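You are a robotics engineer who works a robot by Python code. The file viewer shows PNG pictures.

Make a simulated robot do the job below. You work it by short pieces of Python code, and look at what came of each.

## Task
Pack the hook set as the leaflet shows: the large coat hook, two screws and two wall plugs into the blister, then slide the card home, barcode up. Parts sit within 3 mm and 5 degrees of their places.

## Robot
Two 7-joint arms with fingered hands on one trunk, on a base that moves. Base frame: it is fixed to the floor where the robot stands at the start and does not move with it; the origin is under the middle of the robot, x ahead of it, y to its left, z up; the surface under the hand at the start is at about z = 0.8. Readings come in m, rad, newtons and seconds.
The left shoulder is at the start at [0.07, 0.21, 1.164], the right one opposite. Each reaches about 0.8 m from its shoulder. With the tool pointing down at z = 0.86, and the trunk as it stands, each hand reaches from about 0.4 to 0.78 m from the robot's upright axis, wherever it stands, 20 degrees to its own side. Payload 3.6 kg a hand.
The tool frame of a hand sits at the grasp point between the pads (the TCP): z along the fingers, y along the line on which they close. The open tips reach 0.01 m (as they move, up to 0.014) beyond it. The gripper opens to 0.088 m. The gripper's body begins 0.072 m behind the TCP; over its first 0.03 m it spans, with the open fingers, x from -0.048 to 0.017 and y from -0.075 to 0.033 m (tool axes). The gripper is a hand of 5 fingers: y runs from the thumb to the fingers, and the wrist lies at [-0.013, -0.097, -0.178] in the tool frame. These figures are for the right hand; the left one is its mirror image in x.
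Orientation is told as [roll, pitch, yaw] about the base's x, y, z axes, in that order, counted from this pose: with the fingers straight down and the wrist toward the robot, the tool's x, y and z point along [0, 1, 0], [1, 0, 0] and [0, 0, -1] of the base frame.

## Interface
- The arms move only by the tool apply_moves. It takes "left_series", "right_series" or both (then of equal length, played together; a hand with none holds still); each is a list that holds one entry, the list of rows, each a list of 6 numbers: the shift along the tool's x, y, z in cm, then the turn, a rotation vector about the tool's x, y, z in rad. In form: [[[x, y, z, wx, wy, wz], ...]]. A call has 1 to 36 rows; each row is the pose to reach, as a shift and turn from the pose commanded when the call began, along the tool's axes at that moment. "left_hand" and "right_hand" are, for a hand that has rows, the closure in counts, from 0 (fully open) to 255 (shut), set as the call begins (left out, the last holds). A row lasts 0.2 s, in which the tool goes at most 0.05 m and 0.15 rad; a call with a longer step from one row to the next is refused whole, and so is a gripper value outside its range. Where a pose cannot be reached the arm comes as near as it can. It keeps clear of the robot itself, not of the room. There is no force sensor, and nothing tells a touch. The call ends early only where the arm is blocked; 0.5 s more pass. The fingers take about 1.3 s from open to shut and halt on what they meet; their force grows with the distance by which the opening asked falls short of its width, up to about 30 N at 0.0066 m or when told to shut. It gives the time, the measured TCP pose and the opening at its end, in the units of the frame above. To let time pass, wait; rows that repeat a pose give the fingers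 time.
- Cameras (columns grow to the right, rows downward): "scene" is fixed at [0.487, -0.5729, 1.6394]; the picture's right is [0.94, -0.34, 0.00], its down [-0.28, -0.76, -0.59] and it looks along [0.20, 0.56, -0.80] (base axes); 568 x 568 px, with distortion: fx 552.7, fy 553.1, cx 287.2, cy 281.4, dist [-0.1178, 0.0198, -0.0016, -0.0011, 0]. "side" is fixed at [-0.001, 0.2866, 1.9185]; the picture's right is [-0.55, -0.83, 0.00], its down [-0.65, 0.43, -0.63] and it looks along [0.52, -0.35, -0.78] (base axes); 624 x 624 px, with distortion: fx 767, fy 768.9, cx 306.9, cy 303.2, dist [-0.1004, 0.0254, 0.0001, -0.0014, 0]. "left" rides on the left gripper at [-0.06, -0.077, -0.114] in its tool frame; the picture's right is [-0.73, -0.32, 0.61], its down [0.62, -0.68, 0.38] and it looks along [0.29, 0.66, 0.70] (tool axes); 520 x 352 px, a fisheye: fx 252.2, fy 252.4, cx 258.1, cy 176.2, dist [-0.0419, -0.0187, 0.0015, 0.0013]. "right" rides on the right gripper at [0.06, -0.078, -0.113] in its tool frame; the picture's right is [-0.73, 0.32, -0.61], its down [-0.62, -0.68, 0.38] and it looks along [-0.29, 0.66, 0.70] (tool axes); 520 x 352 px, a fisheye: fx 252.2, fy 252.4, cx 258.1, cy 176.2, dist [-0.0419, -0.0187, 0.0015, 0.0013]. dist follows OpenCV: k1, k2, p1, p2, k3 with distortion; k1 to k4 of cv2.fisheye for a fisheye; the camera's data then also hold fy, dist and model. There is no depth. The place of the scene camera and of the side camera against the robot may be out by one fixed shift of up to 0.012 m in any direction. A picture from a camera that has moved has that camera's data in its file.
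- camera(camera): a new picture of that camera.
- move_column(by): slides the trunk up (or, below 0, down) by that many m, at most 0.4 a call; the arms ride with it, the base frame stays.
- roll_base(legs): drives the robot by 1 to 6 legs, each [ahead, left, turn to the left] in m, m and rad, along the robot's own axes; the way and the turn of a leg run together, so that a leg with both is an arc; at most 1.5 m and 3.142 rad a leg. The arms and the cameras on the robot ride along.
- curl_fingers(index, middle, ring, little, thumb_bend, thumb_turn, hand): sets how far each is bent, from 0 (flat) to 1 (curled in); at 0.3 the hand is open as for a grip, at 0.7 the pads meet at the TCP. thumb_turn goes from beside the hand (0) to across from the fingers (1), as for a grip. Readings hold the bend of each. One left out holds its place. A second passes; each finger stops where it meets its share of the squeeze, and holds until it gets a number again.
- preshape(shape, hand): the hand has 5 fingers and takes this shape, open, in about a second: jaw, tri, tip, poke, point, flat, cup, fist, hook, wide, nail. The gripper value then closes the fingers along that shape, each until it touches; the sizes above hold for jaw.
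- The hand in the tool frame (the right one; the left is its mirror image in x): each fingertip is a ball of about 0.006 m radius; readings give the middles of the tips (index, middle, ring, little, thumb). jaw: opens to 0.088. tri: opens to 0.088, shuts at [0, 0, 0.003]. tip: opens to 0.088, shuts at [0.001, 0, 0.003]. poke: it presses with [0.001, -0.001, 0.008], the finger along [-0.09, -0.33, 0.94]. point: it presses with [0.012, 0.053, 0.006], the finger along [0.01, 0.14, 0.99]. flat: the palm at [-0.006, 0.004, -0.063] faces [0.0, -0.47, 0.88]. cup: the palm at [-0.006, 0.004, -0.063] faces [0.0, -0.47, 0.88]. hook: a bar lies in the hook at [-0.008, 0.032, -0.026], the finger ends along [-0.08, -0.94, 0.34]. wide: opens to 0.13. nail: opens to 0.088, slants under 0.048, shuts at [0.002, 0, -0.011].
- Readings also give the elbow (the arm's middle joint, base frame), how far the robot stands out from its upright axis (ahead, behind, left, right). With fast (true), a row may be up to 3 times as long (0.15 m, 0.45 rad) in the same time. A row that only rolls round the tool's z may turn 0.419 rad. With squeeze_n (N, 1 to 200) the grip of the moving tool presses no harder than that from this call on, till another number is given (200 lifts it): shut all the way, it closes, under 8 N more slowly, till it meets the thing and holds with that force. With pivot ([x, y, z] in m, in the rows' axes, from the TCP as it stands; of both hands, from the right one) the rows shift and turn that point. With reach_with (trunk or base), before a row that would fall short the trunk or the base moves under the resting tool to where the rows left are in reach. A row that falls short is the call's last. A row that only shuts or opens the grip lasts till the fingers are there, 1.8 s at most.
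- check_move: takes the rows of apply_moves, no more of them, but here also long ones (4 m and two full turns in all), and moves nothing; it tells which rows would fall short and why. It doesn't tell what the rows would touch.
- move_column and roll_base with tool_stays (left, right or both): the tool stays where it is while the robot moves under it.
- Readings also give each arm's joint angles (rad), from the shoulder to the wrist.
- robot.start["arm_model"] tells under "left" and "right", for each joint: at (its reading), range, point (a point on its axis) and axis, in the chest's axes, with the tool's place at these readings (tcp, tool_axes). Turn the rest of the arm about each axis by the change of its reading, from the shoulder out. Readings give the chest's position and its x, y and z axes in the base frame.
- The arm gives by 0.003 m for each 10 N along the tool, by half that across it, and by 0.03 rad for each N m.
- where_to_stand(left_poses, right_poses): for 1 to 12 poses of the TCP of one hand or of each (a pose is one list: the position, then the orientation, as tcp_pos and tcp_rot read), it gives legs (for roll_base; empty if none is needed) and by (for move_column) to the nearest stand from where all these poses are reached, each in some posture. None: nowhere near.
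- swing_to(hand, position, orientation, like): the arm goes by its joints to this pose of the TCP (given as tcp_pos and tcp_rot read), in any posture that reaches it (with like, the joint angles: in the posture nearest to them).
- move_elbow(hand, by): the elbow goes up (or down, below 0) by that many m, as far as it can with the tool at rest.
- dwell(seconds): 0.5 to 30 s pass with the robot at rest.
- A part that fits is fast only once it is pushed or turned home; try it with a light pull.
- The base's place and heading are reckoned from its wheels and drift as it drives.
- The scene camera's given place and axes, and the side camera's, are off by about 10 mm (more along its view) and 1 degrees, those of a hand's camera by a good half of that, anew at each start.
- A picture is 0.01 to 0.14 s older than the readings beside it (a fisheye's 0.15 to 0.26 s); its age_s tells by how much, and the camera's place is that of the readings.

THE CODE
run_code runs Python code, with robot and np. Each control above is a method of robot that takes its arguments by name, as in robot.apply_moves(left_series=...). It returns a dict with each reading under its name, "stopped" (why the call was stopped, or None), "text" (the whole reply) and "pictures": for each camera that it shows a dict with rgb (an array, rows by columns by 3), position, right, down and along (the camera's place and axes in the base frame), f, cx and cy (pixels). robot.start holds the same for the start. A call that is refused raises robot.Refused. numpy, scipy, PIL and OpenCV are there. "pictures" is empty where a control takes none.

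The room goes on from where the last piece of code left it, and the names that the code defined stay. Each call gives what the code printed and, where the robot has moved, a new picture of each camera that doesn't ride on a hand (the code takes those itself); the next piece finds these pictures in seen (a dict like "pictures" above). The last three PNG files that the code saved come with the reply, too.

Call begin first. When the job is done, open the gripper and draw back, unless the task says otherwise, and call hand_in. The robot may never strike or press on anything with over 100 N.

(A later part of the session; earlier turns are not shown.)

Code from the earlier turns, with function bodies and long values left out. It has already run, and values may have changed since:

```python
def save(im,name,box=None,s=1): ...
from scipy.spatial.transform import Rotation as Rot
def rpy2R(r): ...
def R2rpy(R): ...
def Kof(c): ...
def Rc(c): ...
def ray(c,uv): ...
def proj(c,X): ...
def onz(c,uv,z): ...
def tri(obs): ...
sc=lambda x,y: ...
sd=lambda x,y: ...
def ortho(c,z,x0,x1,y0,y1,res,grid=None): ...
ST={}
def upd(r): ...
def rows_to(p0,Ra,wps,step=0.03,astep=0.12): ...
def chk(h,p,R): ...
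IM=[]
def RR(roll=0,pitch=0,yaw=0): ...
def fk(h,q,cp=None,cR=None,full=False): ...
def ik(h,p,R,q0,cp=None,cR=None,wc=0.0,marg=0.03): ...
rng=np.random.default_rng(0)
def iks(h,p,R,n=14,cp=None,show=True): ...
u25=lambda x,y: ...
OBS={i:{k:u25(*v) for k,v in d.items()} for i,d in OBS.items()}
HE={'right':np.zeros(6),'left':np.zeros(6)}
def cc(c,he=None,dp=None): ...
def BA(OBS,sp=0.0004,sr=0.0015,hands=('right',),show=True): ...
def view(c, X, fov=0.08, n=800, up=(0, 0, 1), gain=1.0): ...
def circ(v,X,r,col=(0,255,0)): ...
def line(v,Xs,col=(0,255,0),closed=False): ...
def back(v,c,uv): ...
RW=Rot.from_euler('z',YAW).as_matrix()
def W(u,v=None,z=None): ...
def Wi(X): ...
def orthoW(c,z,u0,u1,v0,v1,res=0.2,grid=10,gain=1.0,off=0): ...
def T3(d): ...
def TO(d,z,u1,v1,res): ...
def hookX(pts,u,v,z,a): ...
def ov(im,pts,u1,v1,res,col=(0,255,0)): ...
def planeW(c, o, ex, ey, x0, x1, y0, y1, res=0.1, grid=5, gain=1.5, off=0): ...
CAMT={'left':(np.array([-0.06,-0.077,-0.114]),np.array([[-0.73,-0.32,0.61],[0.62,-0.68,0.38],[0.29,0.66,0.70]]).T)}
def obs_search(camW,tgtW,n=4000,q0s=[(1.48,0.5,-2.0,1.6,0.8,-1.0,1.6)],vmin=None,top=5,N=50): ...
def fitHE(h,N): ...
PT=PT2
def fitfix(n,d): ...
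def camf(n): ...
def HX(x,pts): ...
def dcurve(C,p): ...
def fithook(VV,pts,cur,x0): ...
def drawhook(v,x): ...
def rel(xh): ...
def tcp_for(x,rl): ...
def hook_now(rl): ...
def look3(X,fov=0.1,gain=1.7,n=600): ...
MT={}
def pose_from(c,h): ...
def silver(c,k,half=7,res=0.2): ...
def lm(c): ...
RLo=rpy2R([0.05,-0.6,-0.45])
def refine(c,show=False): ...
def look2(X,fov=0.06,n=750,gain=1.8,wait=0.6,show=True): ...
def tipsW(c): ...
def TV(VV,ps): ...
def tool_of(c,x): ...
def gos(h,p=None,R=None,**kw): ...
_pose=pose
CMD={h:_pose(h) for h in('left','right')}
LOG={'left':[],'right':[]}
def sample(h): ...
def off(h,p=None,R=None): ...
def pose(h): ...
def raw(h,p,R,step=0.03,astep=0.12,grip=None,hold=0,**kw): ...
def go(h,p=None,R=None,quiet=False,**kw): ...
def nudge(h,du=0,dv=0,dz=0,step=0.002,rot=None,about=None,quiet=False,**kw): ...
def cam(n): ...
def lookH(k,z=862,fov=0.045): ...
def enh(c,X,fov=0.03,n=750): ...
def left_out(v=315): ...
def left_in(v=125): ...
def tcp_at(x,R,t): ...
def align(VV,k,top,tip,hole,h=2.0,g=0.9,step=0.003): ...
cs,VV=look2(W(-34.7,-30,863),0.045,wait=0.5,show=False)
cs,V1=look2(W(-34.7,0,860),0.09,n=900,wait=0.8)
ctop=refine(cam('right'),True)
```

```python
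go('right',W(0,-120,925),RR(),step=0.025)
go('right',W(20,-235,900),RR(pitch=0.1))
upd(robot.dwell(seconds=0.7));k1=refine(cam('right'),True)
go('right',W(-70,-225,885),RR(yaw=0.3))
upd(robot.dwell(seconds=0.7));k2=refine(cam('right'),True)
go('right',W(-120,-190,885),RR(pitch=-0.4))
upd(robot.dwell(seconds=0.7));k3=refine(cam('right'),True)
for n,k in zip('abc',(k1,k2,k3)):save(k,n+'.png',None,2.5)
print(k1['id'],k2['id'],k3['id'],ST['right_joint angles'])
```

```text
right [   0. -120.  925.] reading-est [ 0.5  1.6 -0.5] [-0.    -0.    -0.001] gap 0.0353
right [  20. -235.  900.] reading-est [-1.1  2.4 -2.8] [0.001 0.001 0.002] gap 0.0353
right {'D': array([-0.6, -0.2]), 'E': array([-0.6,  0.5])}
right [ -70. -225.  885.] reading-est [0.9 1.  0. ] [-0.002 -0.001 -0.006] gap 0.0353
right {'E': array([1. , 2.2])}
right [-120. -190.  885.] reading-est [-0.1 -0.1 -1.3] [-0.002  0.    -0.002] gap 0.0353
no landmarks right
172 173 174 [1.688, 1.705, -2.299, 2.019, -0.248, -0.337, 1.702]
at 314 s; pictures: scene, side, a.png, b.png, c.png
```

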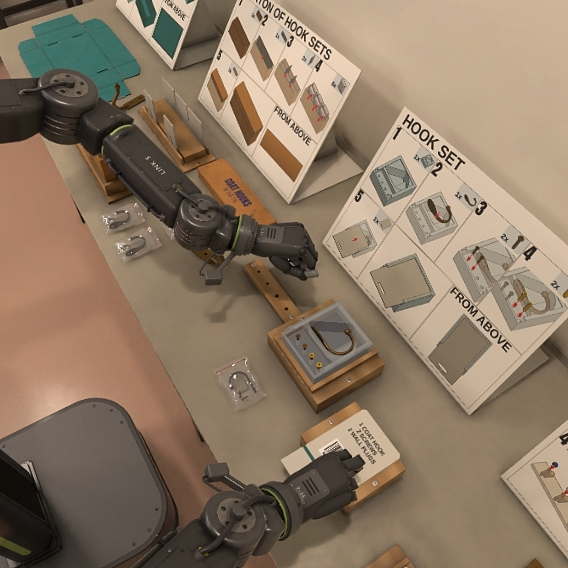

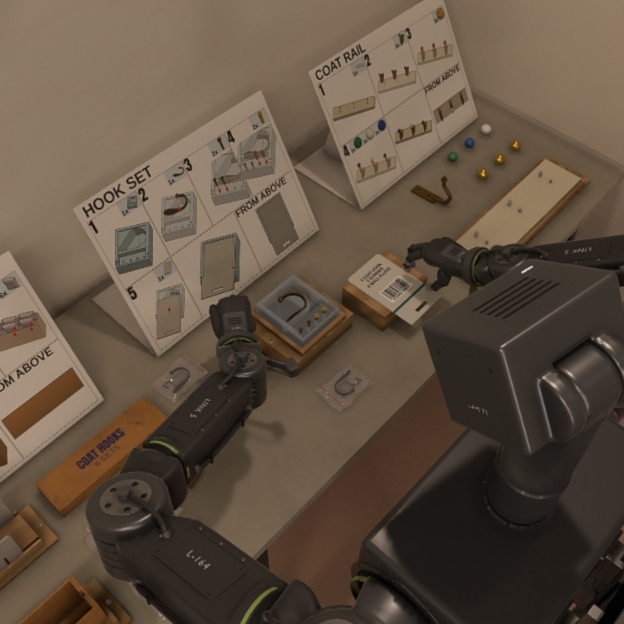

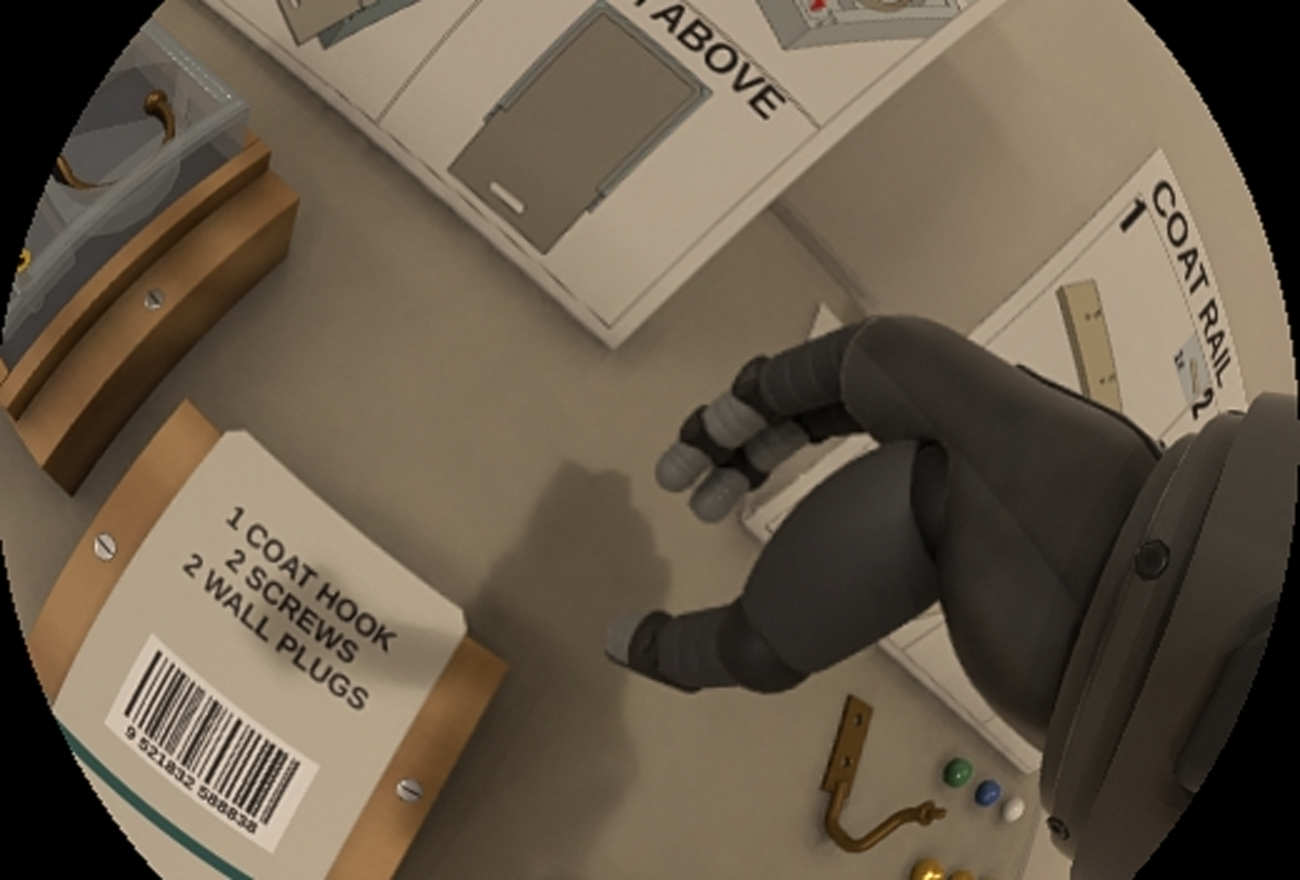

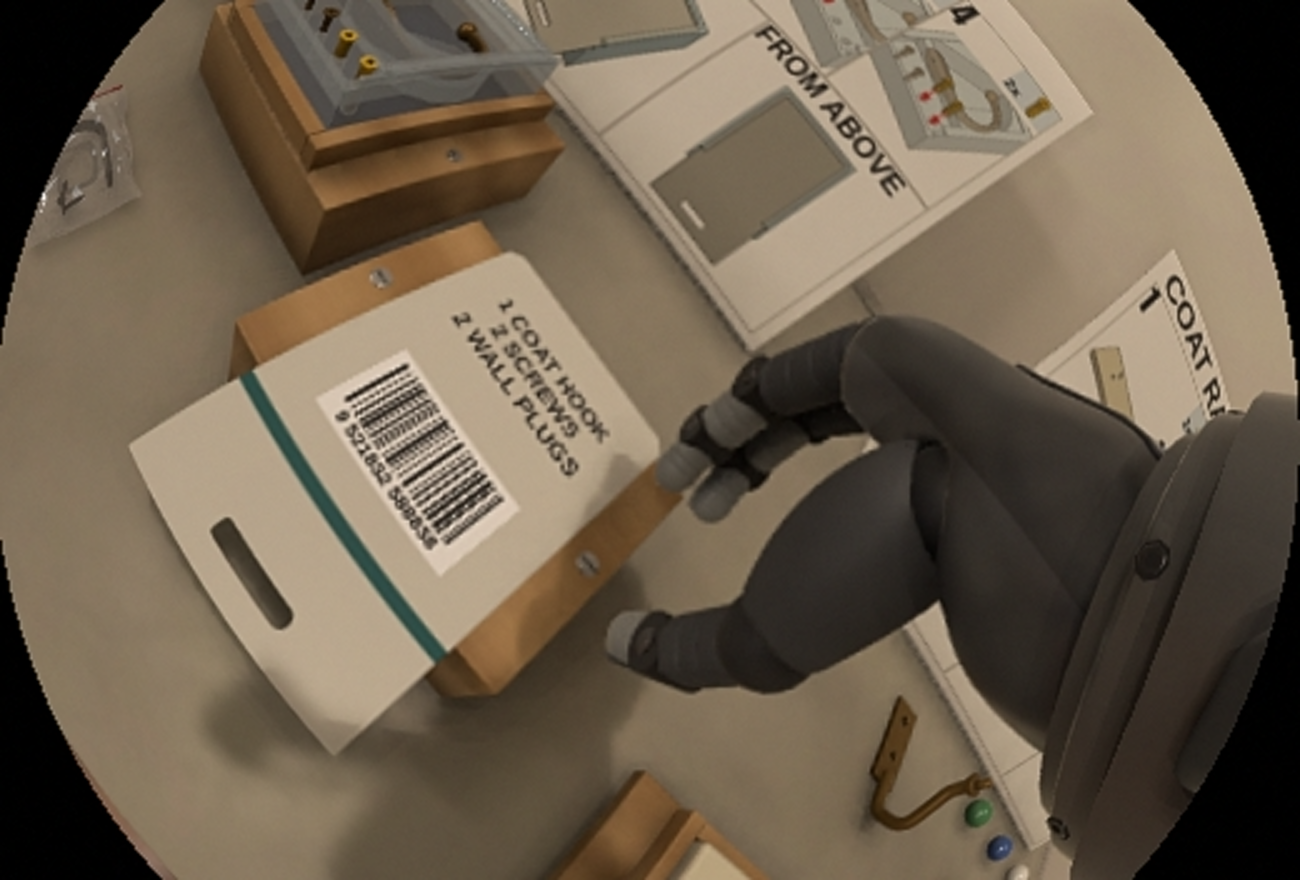

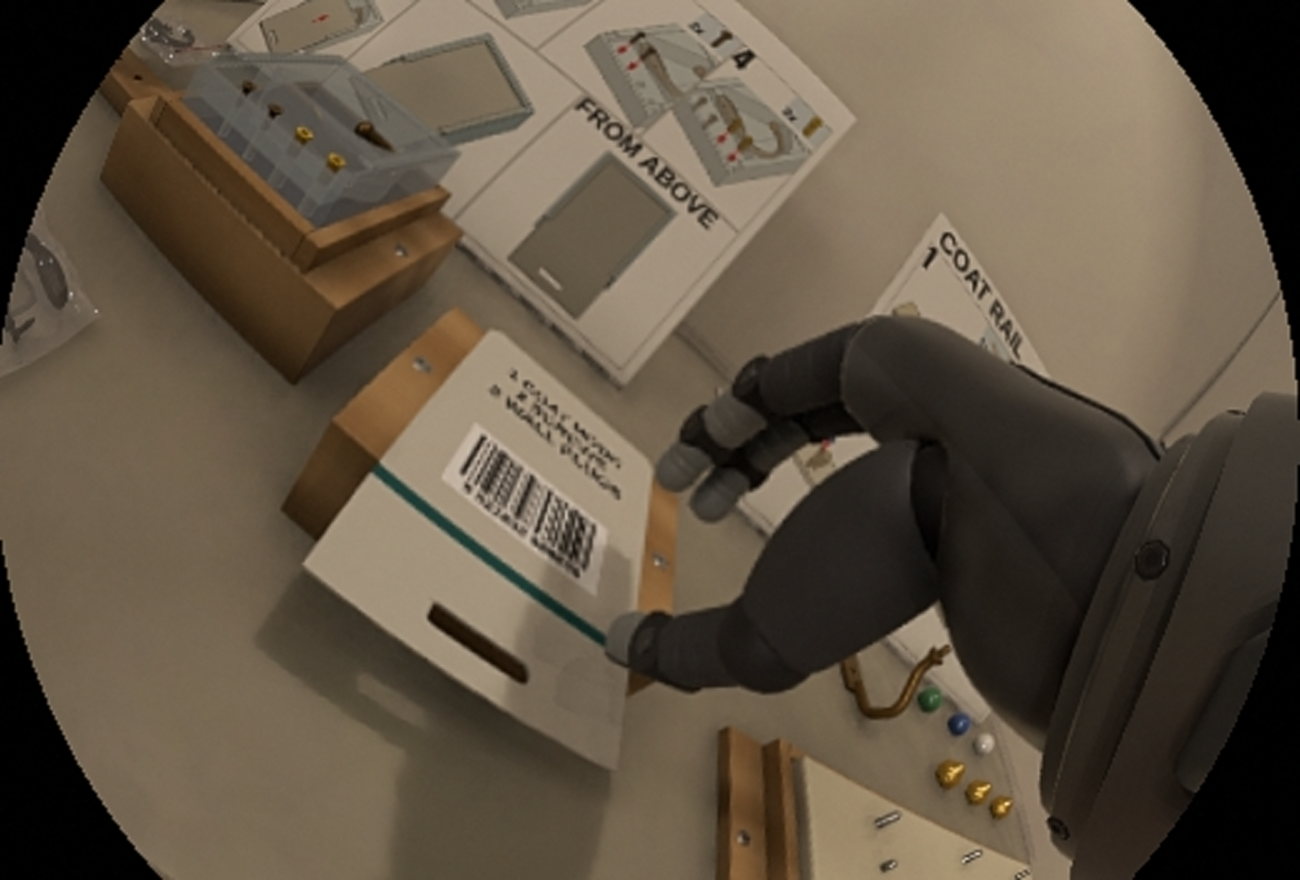

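```python
N={172:dict(D=(154,299),E=(105,547),F=(409,790),cFL=(245,430),cFL2=(224,434),cFR=(463,610),bc1=(151,632),bc2=(319,765),bc3=(274,852),bc4=(105,723),bFL=(187,398)),
173:dict(D=(454,155),E=(379,278),F=(588,564),cFL=(524,257),cFL2=(507,252),cNL=(129,446),cNR=(336,755),bc1=(406,348),bc2=(521,509),bc3=(442,576),bc4=(316,399),bFL=(482,221),sNR=(326,209)),
174:dict(D=(401,251),E=(422,365),F=(659,561),cNL=(303,565),cNR=(614,770),bc1=(477,422),bc4=(443,473),bc2=(608,535),bFL=(454,308),sNR=(333,306))}
for i in N:IM[i].pop('dp',None)
OBS.update({i:{k:u25(*v) for k,v in d.items()} for i,d in N.items()})
he,dps,PT2=BA(OBS,sp=0.0006,hands=('right','left'),show=False);print(he,HE)
sh=np.mean([PT2[k]-PT[k] for k in'CD'],0);print('shift',sh)
for k in PT2:
    if k not in PT or k=='E':PT[k]=PT2[k]-sh;print(k,np.round(Wi(PT[k]),1))
for i in N:IM[i]['dp']=dps[i];print(dps[i]*1000)
save(orthoW(IM[173],842,-175,5,-250,-95,0.18,10,1.4,0),'a.png')
def RC(yaw=0,pitch=0,roll=0):
    B=np.array([[0,-1,0],[0,0,-1],[1,0,0.]]).T
    return RW@Rot.from_euler('z',yaw).as_matrix()@Rot.from_euler('y',pitch).as_matrix()@Rot.from_euler('x',roll).as_matrix()@B
for n,p in[('pick',W(-135,-170,843)),('pre',W(-185,-170,843)),('start',W(-190,0,870)),('end',W(-80,0,868))]:
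    print(n);iks('right',p,RC(),14)
```

```text
{'right': array([ 0.008 , -0.0072, -0.0022,  0.0113, -0.0038, -0.0054]), 'left': array([ 0.0029,  0.0023,  0.006 ,  0.0128,  0.0092, -0.0065])} {'right': array([ 0.0079, -0.0074, -0.0019,  0.0107, -0.0035, -0.0058]), 'left': array([ 0.0028,  0.002 ,  0.0063,  0.0126,  0.0097, -0.0063])}
shift [-0.0001  0.0001  0.0008]
E [ -65.6 -110.4  842.8]
F [ -65.8 -219.7  843.2]
bFL [ -14.9 -102.9  841.8]
bc1 [ -73.5 -136.3  845.3]
bc2 [ -73.7 -194.2  844.3]
bc3 [-106.3 -194.4  845.2]
bc4 [-106.6 -136.6  845.9]
cFL [ -10.  -124.3  844.4]
cFL2 [ -15.3 -120.   844.2]
cNL [-160.3 -120.2  844.3]
cNR [-160.  -210.4  843.5]
sNR [-63.9 -72.4 835.7]
[-0.008   0.9901  0.0232  0.2493  0.1538  0.0006]
[ 0.254  -0.1903 -0.5903  0.2138  0.6623 -1.7024]
[-0.3404 -0.8848 -0.1958 -1.0648 -0.7108  0.8704]
pick
    [-0.12  1.51 -0.78  2.03 -0.52 -0.53 -1.18] marg 0.49 elbow [ 0.28 -0.54  1.15]
    [ 0.71  1.53 -1.63  2.03 -0.56 -0.56 -1.1 ] marg 0.49 elbow [ 0.29 -0.54  1.16]
    [-0.69  1.11  0.06  2.03  0.08 -0.43 -2.12] marg 0.47 elbow [ 0.2  -0.53  1.07]
    [-0.69  1.27 -0.04  2.03 -0.19 -0.44 -1.72] marg 0.46 elbow [ 0.23 -0.54  1.1 ]
pre
    [-0.5   0.15  0.61  2.12  0.84 -0.93  2.58] marg 0.39 elbow [ 0.1  -0.33  0.91]
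    [ 0.2   1.62 -1.28  2.12  2.37  0.64  2.22] marg 0.39 elbow [ 0.28 -0.54  1.18]
    [ 0.76  1.62 -1.82  2.12 -0.76 -0.63 -0.95] marg 0.39 elbow [ 0.27 -0.54  1.17]
    [-0.93  0.95  0.27  2.12  0.14 -0.38 -2.31] marg 0.23 elbow [ 0.14 -0.52  1.06]
start
    [-0.61 -0.21  0.19  2.45  0.25 -0.93  2.76] marg 0.06 elbow [ 0.05 -0.22  0.93]
    [-0.5   0.89 -0.39  2.45 -0.32 -0.98 -2.05] marg 0.06 elbow [ 0.18 -0.49  1.  ]
    [ 0.15  1.23 -1.17  2.45 -0.42 -1.16 -1.55] marg 0.06 elbow [ 0.29 -0.51  1.06]
    [ 2.88  2.03  2.44  2.45 -0.39 -1.08 -1.77] marg 0.06 elbow [ 0.24 -0.51  1.04]
end
    [ 0.03  0.88 -0.62  2.18 -0.06 -1.01 -2.1 ] marg 0.33 elbow [ 0.28 -0.46  0.98]
    [-0.2  -0.22  0.2   2.18  0.12 -1.05  2.78] marg 0.18 elbow [ 0.16 -0.19  0.89]
at 314 s; pictures: a.png
```

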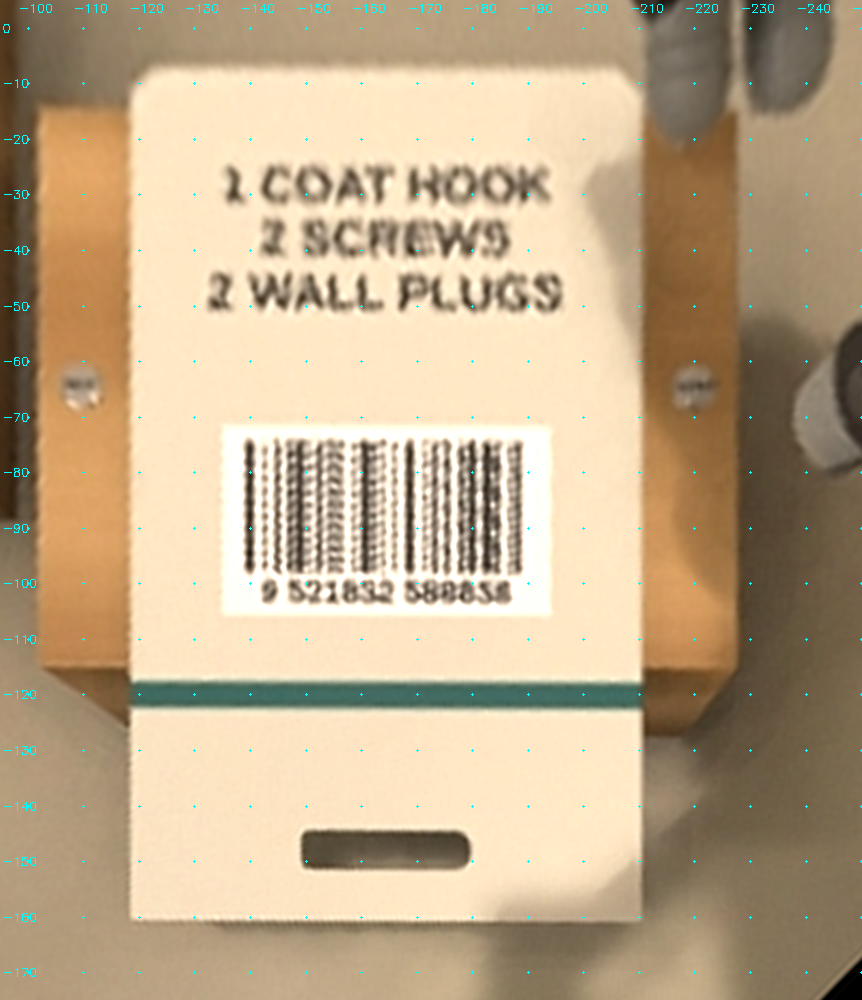

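```python
go('right',W(-110,-190,960),RR(pitch=-0.4))
go('left',W(20,160,940),RLo,quiet=True)
def reinit():
    for h in('left','right'):
        LOG[h].clear();CMD[h]=_pose(h);sample(h)
r=upd(robot.move_column(by=0.06));print(r['stopped'],ST['chest position']);upd(robot.dwell(seconds=0.6));reinit()
q0=np.array(ST['right_joint angles']);print(q0,Wi(pose('right')[0]))
pS=W(-110,-170,1000)
s=ik('right',pS,RC(),[0.6,1.55,-1.3,2.03,-0.56,-0.56,-1.3],wc=0.1);print(s);q1=s[0]
for t in np.linspace(0,1,9):
    p,R,pts,_=fk('right',q0+(q1-q0)*t,full=True);print(np.round(Wi(p)),np.round(Wi(p+R@MT['right'][0])),np.round(Wi(pts[3])),np.round(Wi(pts[5])))
for n,p in[('pick',W(-139,-165,843)),('pre',W(-185,-165,843)),('start',W(-185,0,872)),('start up',W(-185,0,890)),('end',W(-76,0,868))]:
    s=ik('right',p,RC(),q1,wc=0.3);print(n,np.round(s[0],2),'%.4f %.2f'%s[1:3],np.round(Wi(s[3])))
```

```text
right [-110. -190.  960.] reading-est [-0.8 -1.3 -0.4] [-0.003  0.001 -0.002] gap 0.0353
None [0.0939, -0.0522, 1.2507]
[ 1.389  1.777 -1.775  2.115  0.414 -0.361  1.129] [-111.0247 -191.8014 1019.575 ]
(array([ 0.6051,  1.6894, -1.253 ,  2.1968, -0.0097, -0.4979, -1.5385]), np.float64(6.426301482248227e-12), np.float64(0.3165190290427473), array([ 0.2699, -0.5442,  1.2624]))
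[-114. -191. 1021.] [-229. -131. 1094.] [-539. -268. 1250.] [-273. -203. 1147.]
[-119. -200. 1011.] [-245. -141. 1066.] [-534. -269. 1255.] [-274. -198. 1142.]
[-122. -208. 1004.] [-258. -160. 1044.] [-530. -269. 1258.] [-275. -193. 1137.]
[-122. -214. 1002.] [-265. -184. 1032.] [-525. -270. 1261.] [-276. -188. 1131.]
[-120. -215. 1002.] [-266. -208. 1029.] [-520. -270. 1263.] [-277. -182. 1125.]
[-116. -211. 1003.] [-261. -228. 1035.] [-515. -270. 1264.] [-279. -176. 1118.]
[-112. -202. 1004.] [-250. -240. 1047.] [-510. -271. 1264.] [-282. -170. 1111.]
[-110. -188. 1003.] [-237. -241. 1063.] [-505. -271. 1264.] [-285. -164. 1104.]
[-110. -170. 1000.] [-222. -230. 1078.] [-501. -271. 1262.] [-288. -157. 1097.]
pick [ 0.41  1.37 -1.43  1.85 -0.73 -0.58 -0.98] 0.0000 0.66 [-464. -258. 1170.]
pre [ 0.35  1.44 -1.5   1.93 -0.88 -0.68 -0.85] 0.0000 0.58 [-477. -264. 1185.]
start [ 0.12  1.12 -1.2   2.24 -0.53 -1.06 -1.49] 0.0000 0.27 [-473. -228. 1095.]
start up [ 0.14  1.15 -1.2   2.3  -0.49 -1.09 -1.51] 0.0000 0.21 [-471. -233. 1104.]
end [ 0.44  0.99 -1.24  1.99 -0.25 -0.94 -1.62] 0.0000 0.48 [-412. -205. 1080.]
at 318 s; pictures: scene, side
```

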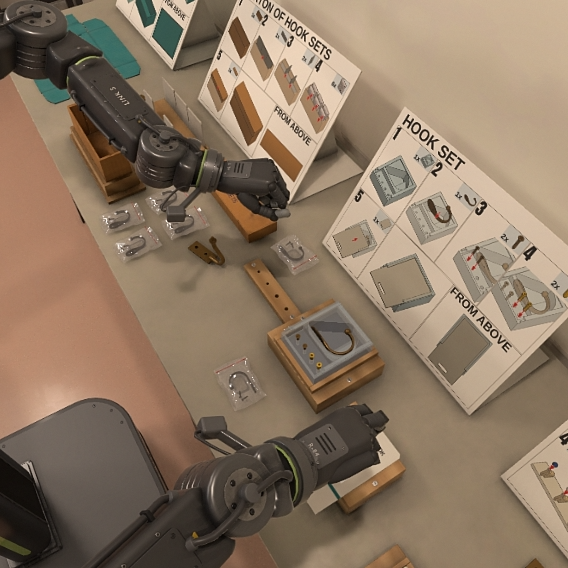

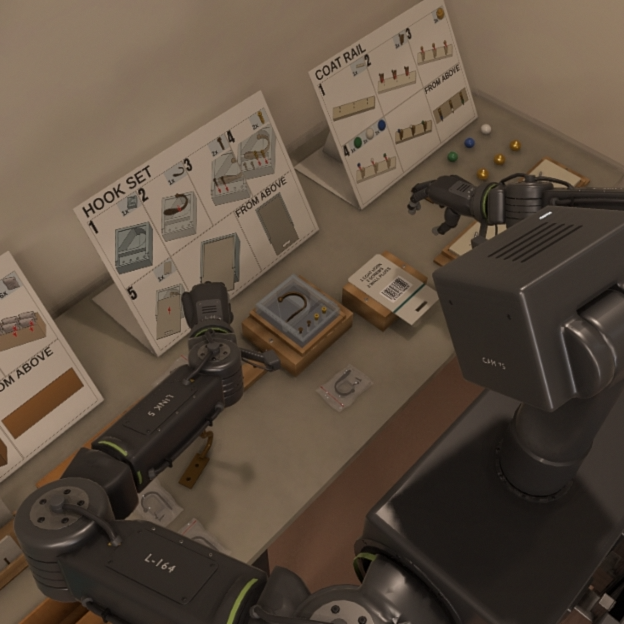

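```python
r=upd(robot.swing_to(hand='right',position=pS.tolist(),orientation=R2rpy(RC()).tolist(),like=q1.tolist()));print(r['stopped'],ST['right_joint angles'],ST['right_tcp_rot'])
upd(robot.dwell(seconds=0.6));reinit()
go('right',W(-180,-165,930),RC(),grip=205)
go('right',W(-185,-165,880),RC(),step=0.012)
print(ST['right_joint angles'],ST['right_fingertips'])
# left observer: from the left, low
RL2=rpy2R([0.05,-0.6,-1.0])
for p in[W(-110,20,900),W(-130,20,880)]:print(ik('left',p,RL2,ST['left_joint angles'],wc=0.3),Wi(p+RL2@MT['left'][0]))
save(cam('right'),'a.png',None,2.5)
```

```text
solution.py:74: UserWarning: Gimbal lock detected. Setting third angle to zero since it is not possible to uniquely determine all angles.
None [0.623, 1.703, -1.272, 2.208, -0.007, -0.494, -1.538] [-0.361, 1.565, 3.013]
right [-180. -165.  930.] reading-est [ 0.4  0.8 -0.8] [ 0.004  0.005 -0.001] gap 0.0171
right [-185. -165.  880.] reading-est [-1.5  0.2  2.6] [ 0.    -0.004  0.001] gap 0.0172
[0.506, 1.557, -1.616, 2.073, -0.813, -0.67, -0.901] [[0.0066, 0.015, 0.003], [-0.0067, 0.015, 0.0039], [-0.0218, -0.0063, -0.0461], [-0.0296, -0.0073, -0.052], [-0.0003, -0.0145, 0.0031]]
(array([ 1.0308,  0.122 , -1.7423,  1.4227, -0.3248, -0.2471,  1.4129]), np.float64(2.65631124499667e-09), np.float64(0.5234424197527875), array([0.3699, 0.2312, 1.0884])) [-214.1455  116.6516  946.139 ]
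(array([ 0.9551,  0.125 , -1.7305,  1.4328, -0.4017, -0.2683,  1.4157]), np.float64(4.230496871478388e-09), np.float64(0.5264059758698891), array([0.3572, 0.2293, 1.0693])) [-234.1455  116.6516  926.139 ]
at 324 s; pictures: scene, side, a.png
```

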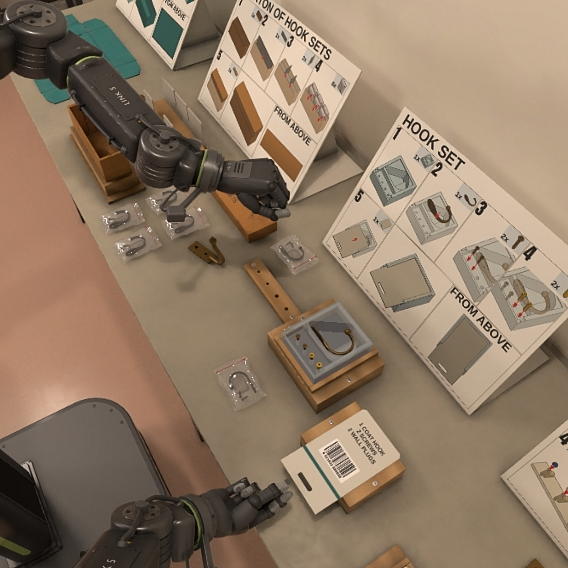

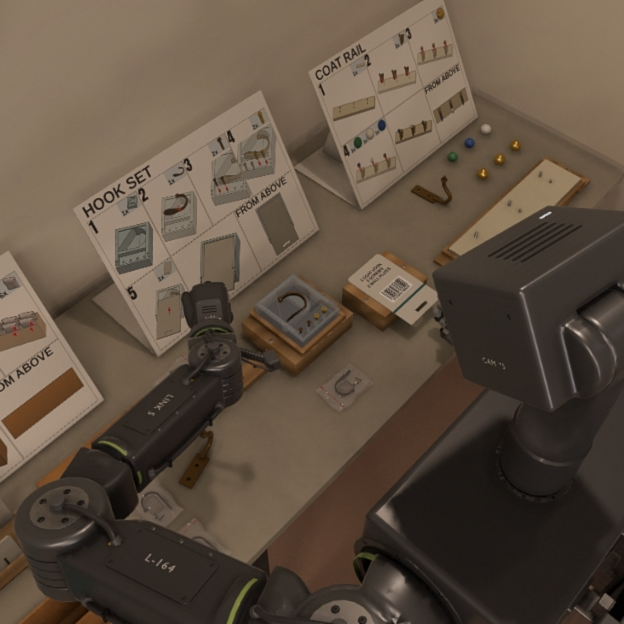

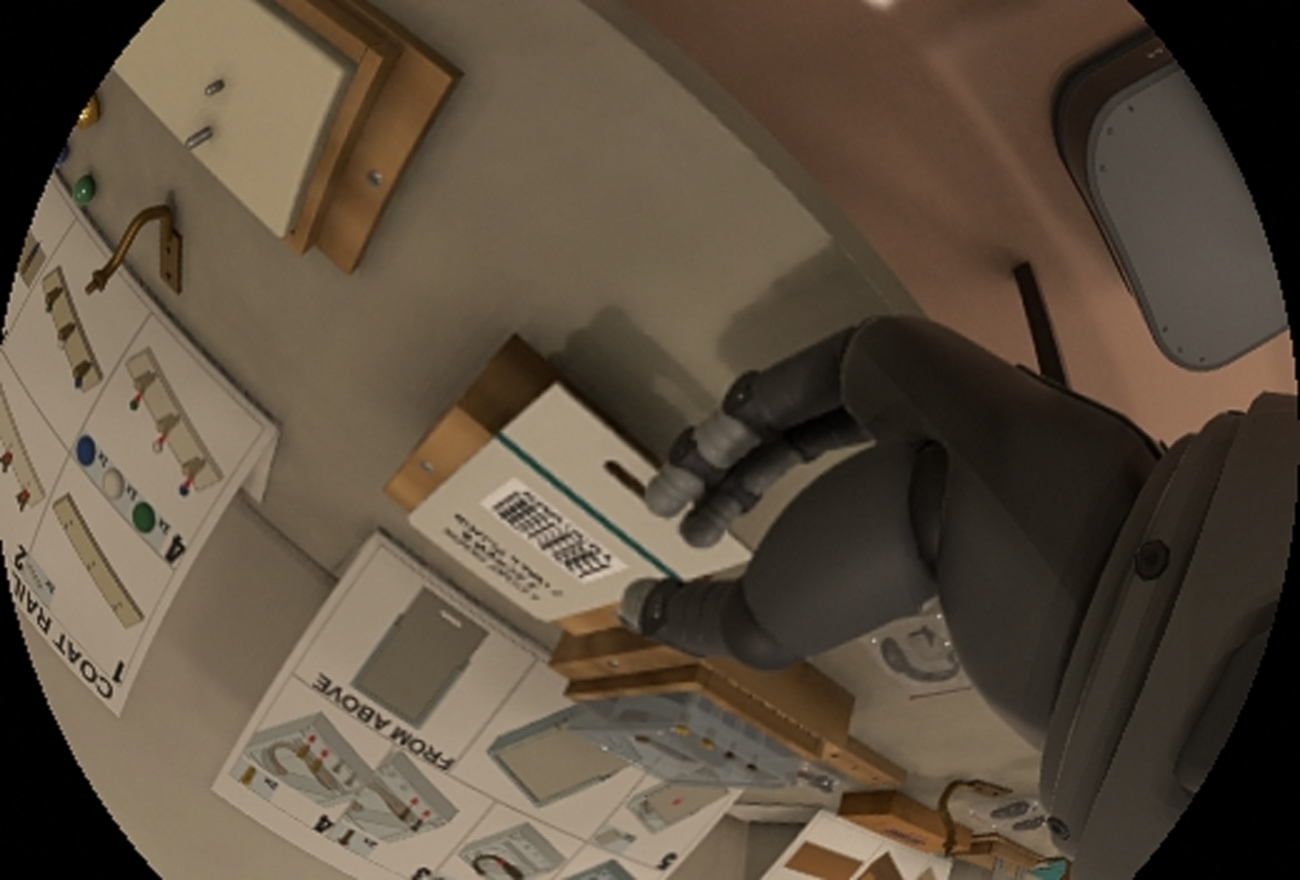

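```python
BOXES=[((-66,66),(-75,75),(790,838)),((-64,64),(-56,56),(790,873)),((-20,12),(74,240),(790,813)),((-90,-20),(250,345),(790,868)),((30,85),(285,520),(790,826)),((-161,-9),(-228,-102),(790,846)),((-240,400),(-800,800),(700,805))]
def dbox(x,b): return np.linalg.norm([max(l-a,0,a-h) for a,(l,h) in zip(x,b)])
def obs2(camW,tgtW,extra=[],n=3000,N=40,top=4,mc=15):
    cp,tg=W(camW),W(tgtW);d=(tg-cp)/np.linalg.norm(tg-cp);ct,cR=CAMT['left'];out=[]
    sph=[([0,0,-0.035],0.035),([0.025,0,-0.035],0.03),([0.01,-0.02,-0.08],0.047),([0.013,-0.06,-0.13],0.045),([0.013,-0.097,-0.178],0.06),(ct,0.028)]
    sh=fk('left',ST['left_joint angles'],full=True)[2][1]
    for i in range(n):
        ax=rng.uniform(0.1,0.8);ay=rng.uniform(-0.45,0.45);dc=np.array([np.sin(ax)*np.cos(ay),np.sin(ay),np.cos(ax)*np.cos(ay)]);dt=cR@dc;dt/=np.linalg.norm(dt)
        R=(Rot.from_rotvec(d*rng.uniform(-np.pi,np.pi))*Rot.align_vectors([d],[dt])[0]).as_matrix();p=cp-R@ct
        wr=p+R@np.array([0.013,-0.097,-0.178])
        if np.linalg.norm(wr-sh)>0.585:continue
        cl=1e9
        for s,r in sph:
            x=Wi(p+R@np.array(s));r*=1000
            cl=min(cl,min(dbox(x,b) for b in BOXES+extra)-r,(135+0.58*(x[2]-804)-x[0])*0.86-r)
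        if cl>=mc:out.append((cl,p,R,ax,ay))
    print('cands',len(out));res=[];Rn=pose('left')[1]
    out.sort(key=lambda o:Rot.from_matrix(o[2]@Rn.T).magnitude())
    for cl,p,R,ax,ay in out[:N]:
        q,e,m,el=ik('left',p,R,ST['left_joint angles'],wc=0.3)
        if e<1e-3:res.append((min(m,0.4)+min(cl,35)/100,m,cl,p,R,q,ax,ay,el))
    res.sort(key=lambda a:-a[0])
    for r in res[:top]:print('m %.2f cl %.0f'%r[1:3],np.round(Wi(r[3])),np.round(R2rpy(r[4]),2),np.round(r[5],2),'%.2f %.2f'%r[6:8],'elbow',np.round(Wi(r[8])))
    return res
resA=obs2((-200,60,865),(-170,-165,835))
print()
resB=obs2((-75,150,890),(-45,0,868),extra=[((-300,0),(-60,60),(820,960))])
resB=obs2((-110,150,890),(-45,0,868),extra=[((-300,0),(-60,60),(820,960))])
```

```text
cands 977
m 0.33 cl 32 [-91. -24. 925.] [ 1.14 -0.79 -1.63] [ 0.74 -0.07 -1.6   1.1  -1.79 -0.59  1.88] 0.72 -0.44 elbow [-286.  403. 1025.]
m 0.33 cl 32 [-85. -21. 918.] [ 1.05 -0.83 -1.54] [ 0.73 -0.07 -1.59  1.09 -1.75 -0.58  1.91] 0.73 -0.44 elbow [-287.  403. 1024.]
m 0.32 cl 32 [-83. -22. 913.] [ 0.88 -0.95 -1.47] [ 0.74 -0.08 -1.61  1.02 -1.86 -0.62  2.22] 0.79 -0.34 elbow [-285.  399. 1027.]
m 0.31 cl 32 [-94. -35. 913.] [ 1.03 -0.76 -1.63] [ 0.78 -0.09 -1.63  1.07 -1.81 -0.51  2.  ] 0.63 -0.37 elbow [-279.  398. 1033.]

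cands 0
cands 3
m 0.55 cl 21 [ 32. 106. 906.] [ 0.63 -0.8  -0.96] [ 0.83  0.15 -1.48  1.17 -1.24 -0.5   1.77] 0.64 -0.45 elbow [-260.  469. 1044.]
m 0.56 cl 21 [ 31. 109. 920.] [ 0.75 -0.85 -1.02] [ 0.81  0.15 -1.47  1.19 -1.35 -0.57  1.8 ] 0.72 -0.44 elbow [-264.  472. 1040.]
m 0.56 cl 16 [ 22.  98. 938.] [ 0.98 -0.84 -1.27] [ 0.82  0.16 -1.5   1.2  -1.54 -0.59  1.86] 0.71 -0.39 elbow [-262.  473. 1043.]
at 324 s; pictures: none, as the robot has not moved
```

```python
RA=rpy2R([1.05,-0.83,-1.54]);pA=W(-85,-21,920)
print(chk('left',pA+[0,0,0.06],RA))
go('left',pA+[0,0,0.07],RA);go('left',pA,RA,step=0.015);print(ST['left_joint angles'])
go('right',W(-185,-165,858),RC(),step=0.008)
upd(robot.dwell(seconds=0.6));cl=cam('left');save(cl,'a.png',None,2)
v=view(cl,W(-190,-165,840),0.2,1200,gain=1.8)
line(v,W(np.array([[-240,-165,800],[-115,-165,800]])));line(v,W(np.array([[-240,-165,843.5],[-115,-165,843.5]])),(255,0,0))
for t in tipsW(cam('right')):circ(v,t,0.001)
save(v['rgb'][250:950],'b.png')
```

```text
every row is in reach
left fingertips at the last pose, as now bent (base frame): [[0.572, -0.189, 0.989], [0.579, -0.181, 0.996], [0.581, -0.169, 1.004], [0.582, -0.16, 1.01], [0.596, -0.221, 0.987]]
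left [-85. -21. 990.] reading-est [ 1.6  0.6 -1.3] [0.001 0.001 0.001] gap 0.0
left [-85. -21. 920.] reading-est [-1.1 -0.8  1.9] [-0.006 -0.003  0.001] gap 0.0
[0.787, -0.07, -1.684, 1.121, -1.614, -0.656, 1.862]
right [-185. -165.  858.] reading-est [ 1.5  0.5 -0.6] [-0.001 -0.001  0.   ] gap 0.0172
at 330 s; pictures: scene, side, a.png, b.png
```

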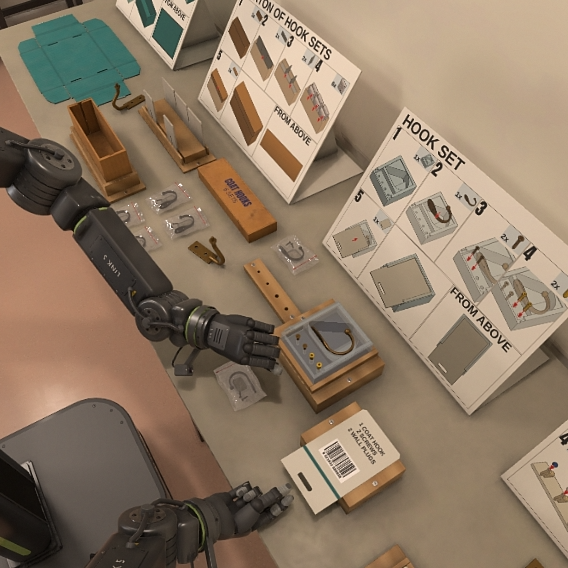

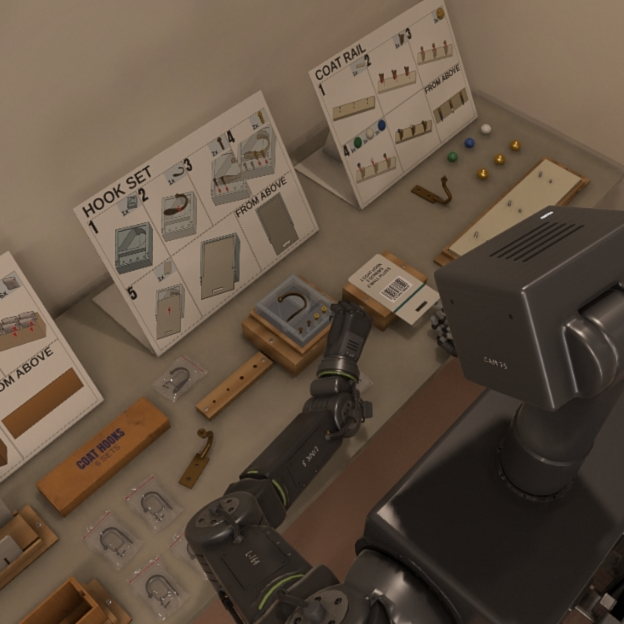

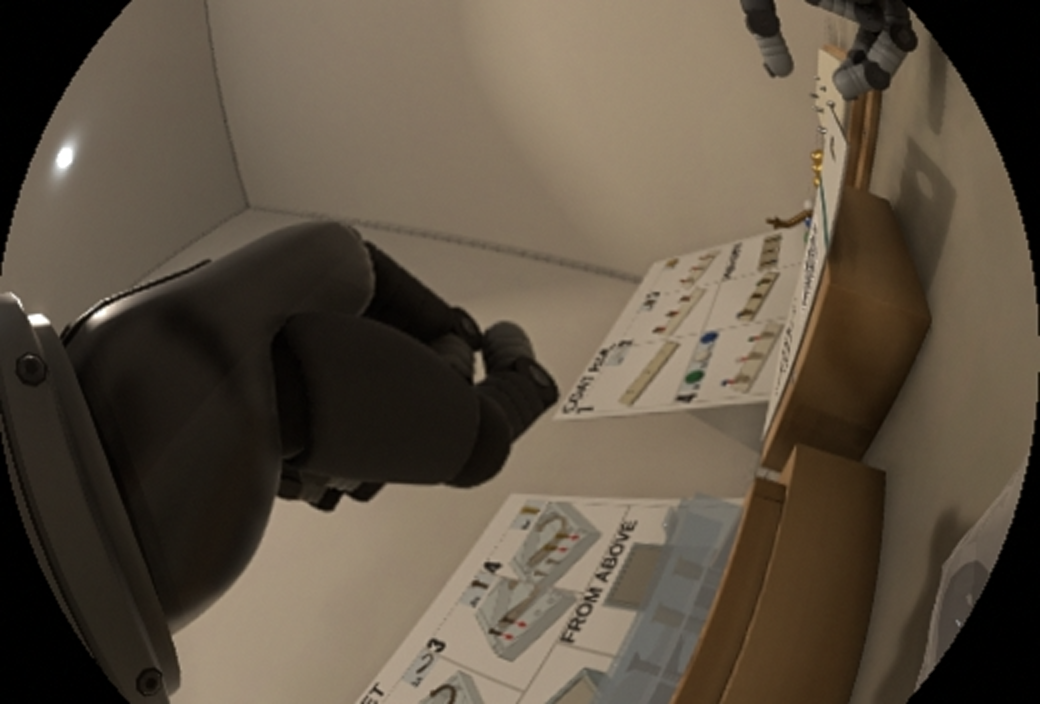

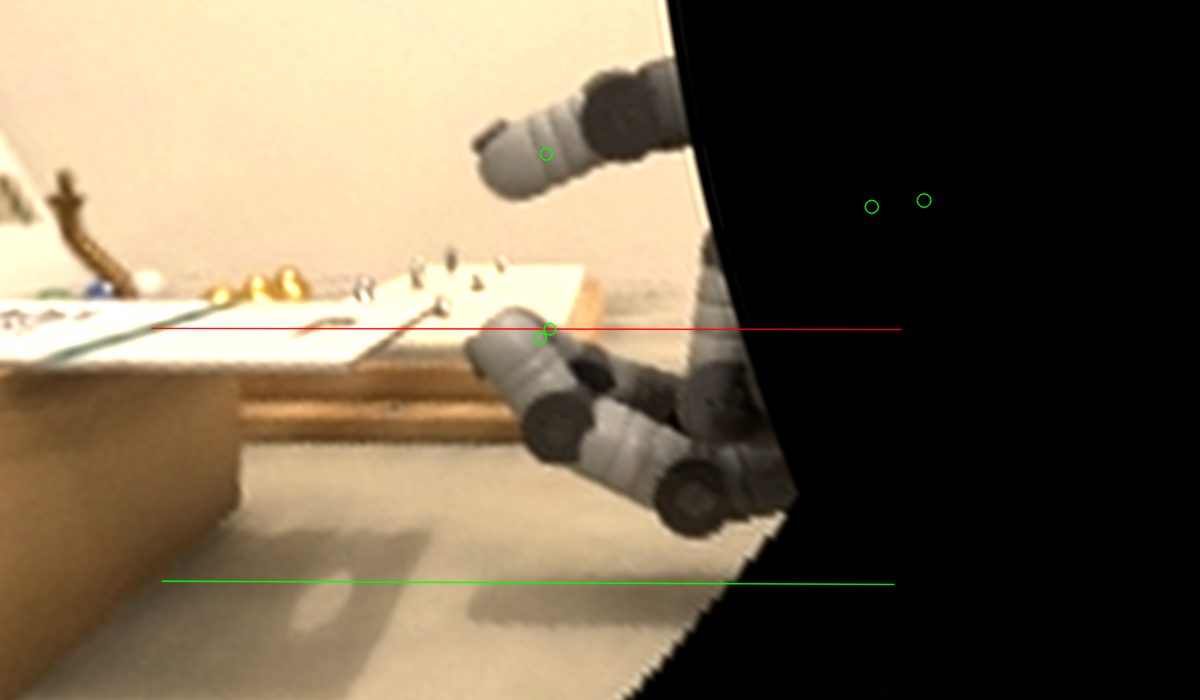

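```python
RG=RC(pitch=0.07)
go('right',W(-180,-164.5,855),RG,grip=222,step=0.005,hold=2)
go('right',W(-178,-164.5,848),RG,step=0.003)
def side(X=(-160,-165,840),fov=0.13,n=1100,wait=0.6):
    if wait:upd(robot.dwell(seconds=wait))
    cl=cam('left');v=view(cl,W(*X),fov,n,gain=1.6)
    line(v,W(np.array([[-240,-165,800],[-115,-165,800]])));line(v,W(np.array([[-240,-165,843.5],[-115,-165,843.5]])),(255,0,0));return v
v=side();save(v['rgb'][250:950],'a.png');print(ST['right_fingertips'])
```

```text
right [-180.  -164.5  855. ] reading-est [-0.8 -0.4 -1.1] [-0.004  0.003  0.001] gap 0.0121
right [-178.  -164.5  848. ] reading-est [-0.2 -0.8 -1.2] [-0.005  0.001 -0.001] gap 0.0122
[[0.0079, 0.0111, 0.0032], [-0.0073, 0.011, 0.0029], [-0.0218, -0.0063, -0.0461], [-0.0315, -0.0065, -0.0523], [0.0002, -0.0132, 0.0028]]
at 332 s; pictures: scene, side, a.png
```

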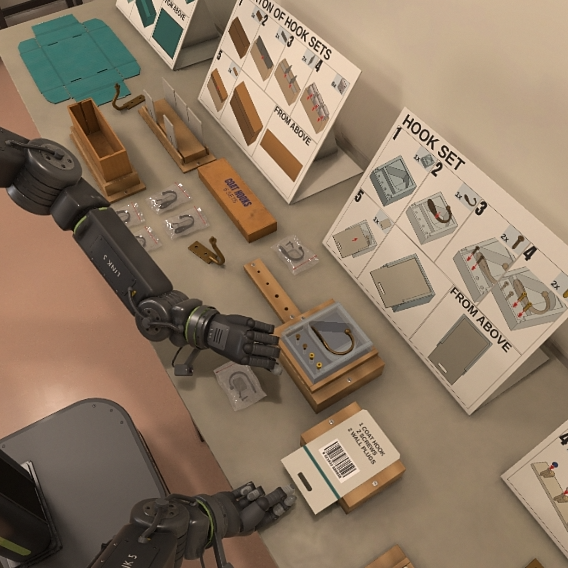

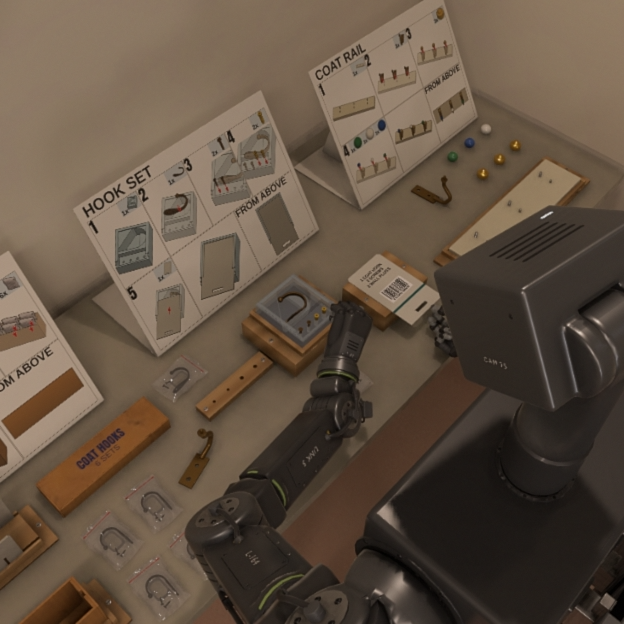

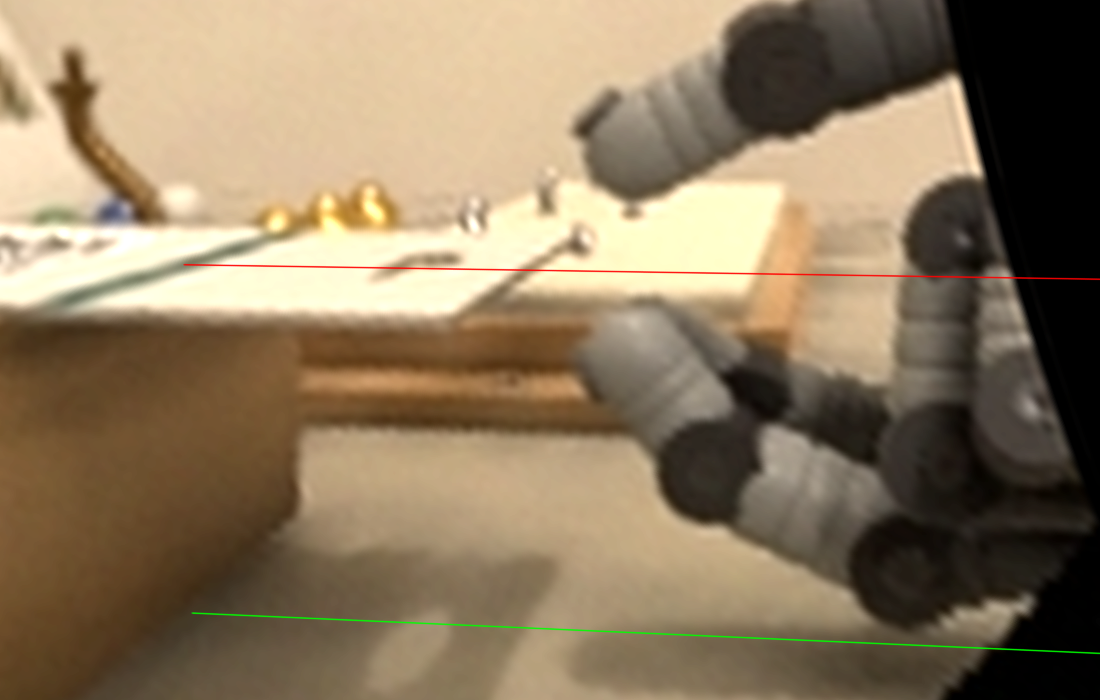

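```python
nudge('right',18,0,0.7,step=0.004)
v1=side()
nudge('right',17,0,0,step=0.004)
v2=side()
save(np.vstack([v1['rgb'][350:900],v2['rgb'][350:900]]),'a.png');save(cam('right'),'b.png',None,2)
```

```text
right [-160.1 -164.7  848.6] reading-est [ 0.  -0.1  0.9] gap 0.0122
right [-142.9 -164.8  848.4] reading-est [ 0.9 -0.1 -0.8] gap 0.0122
at 336 s; pictures: scene, side, a.png, b.png
```

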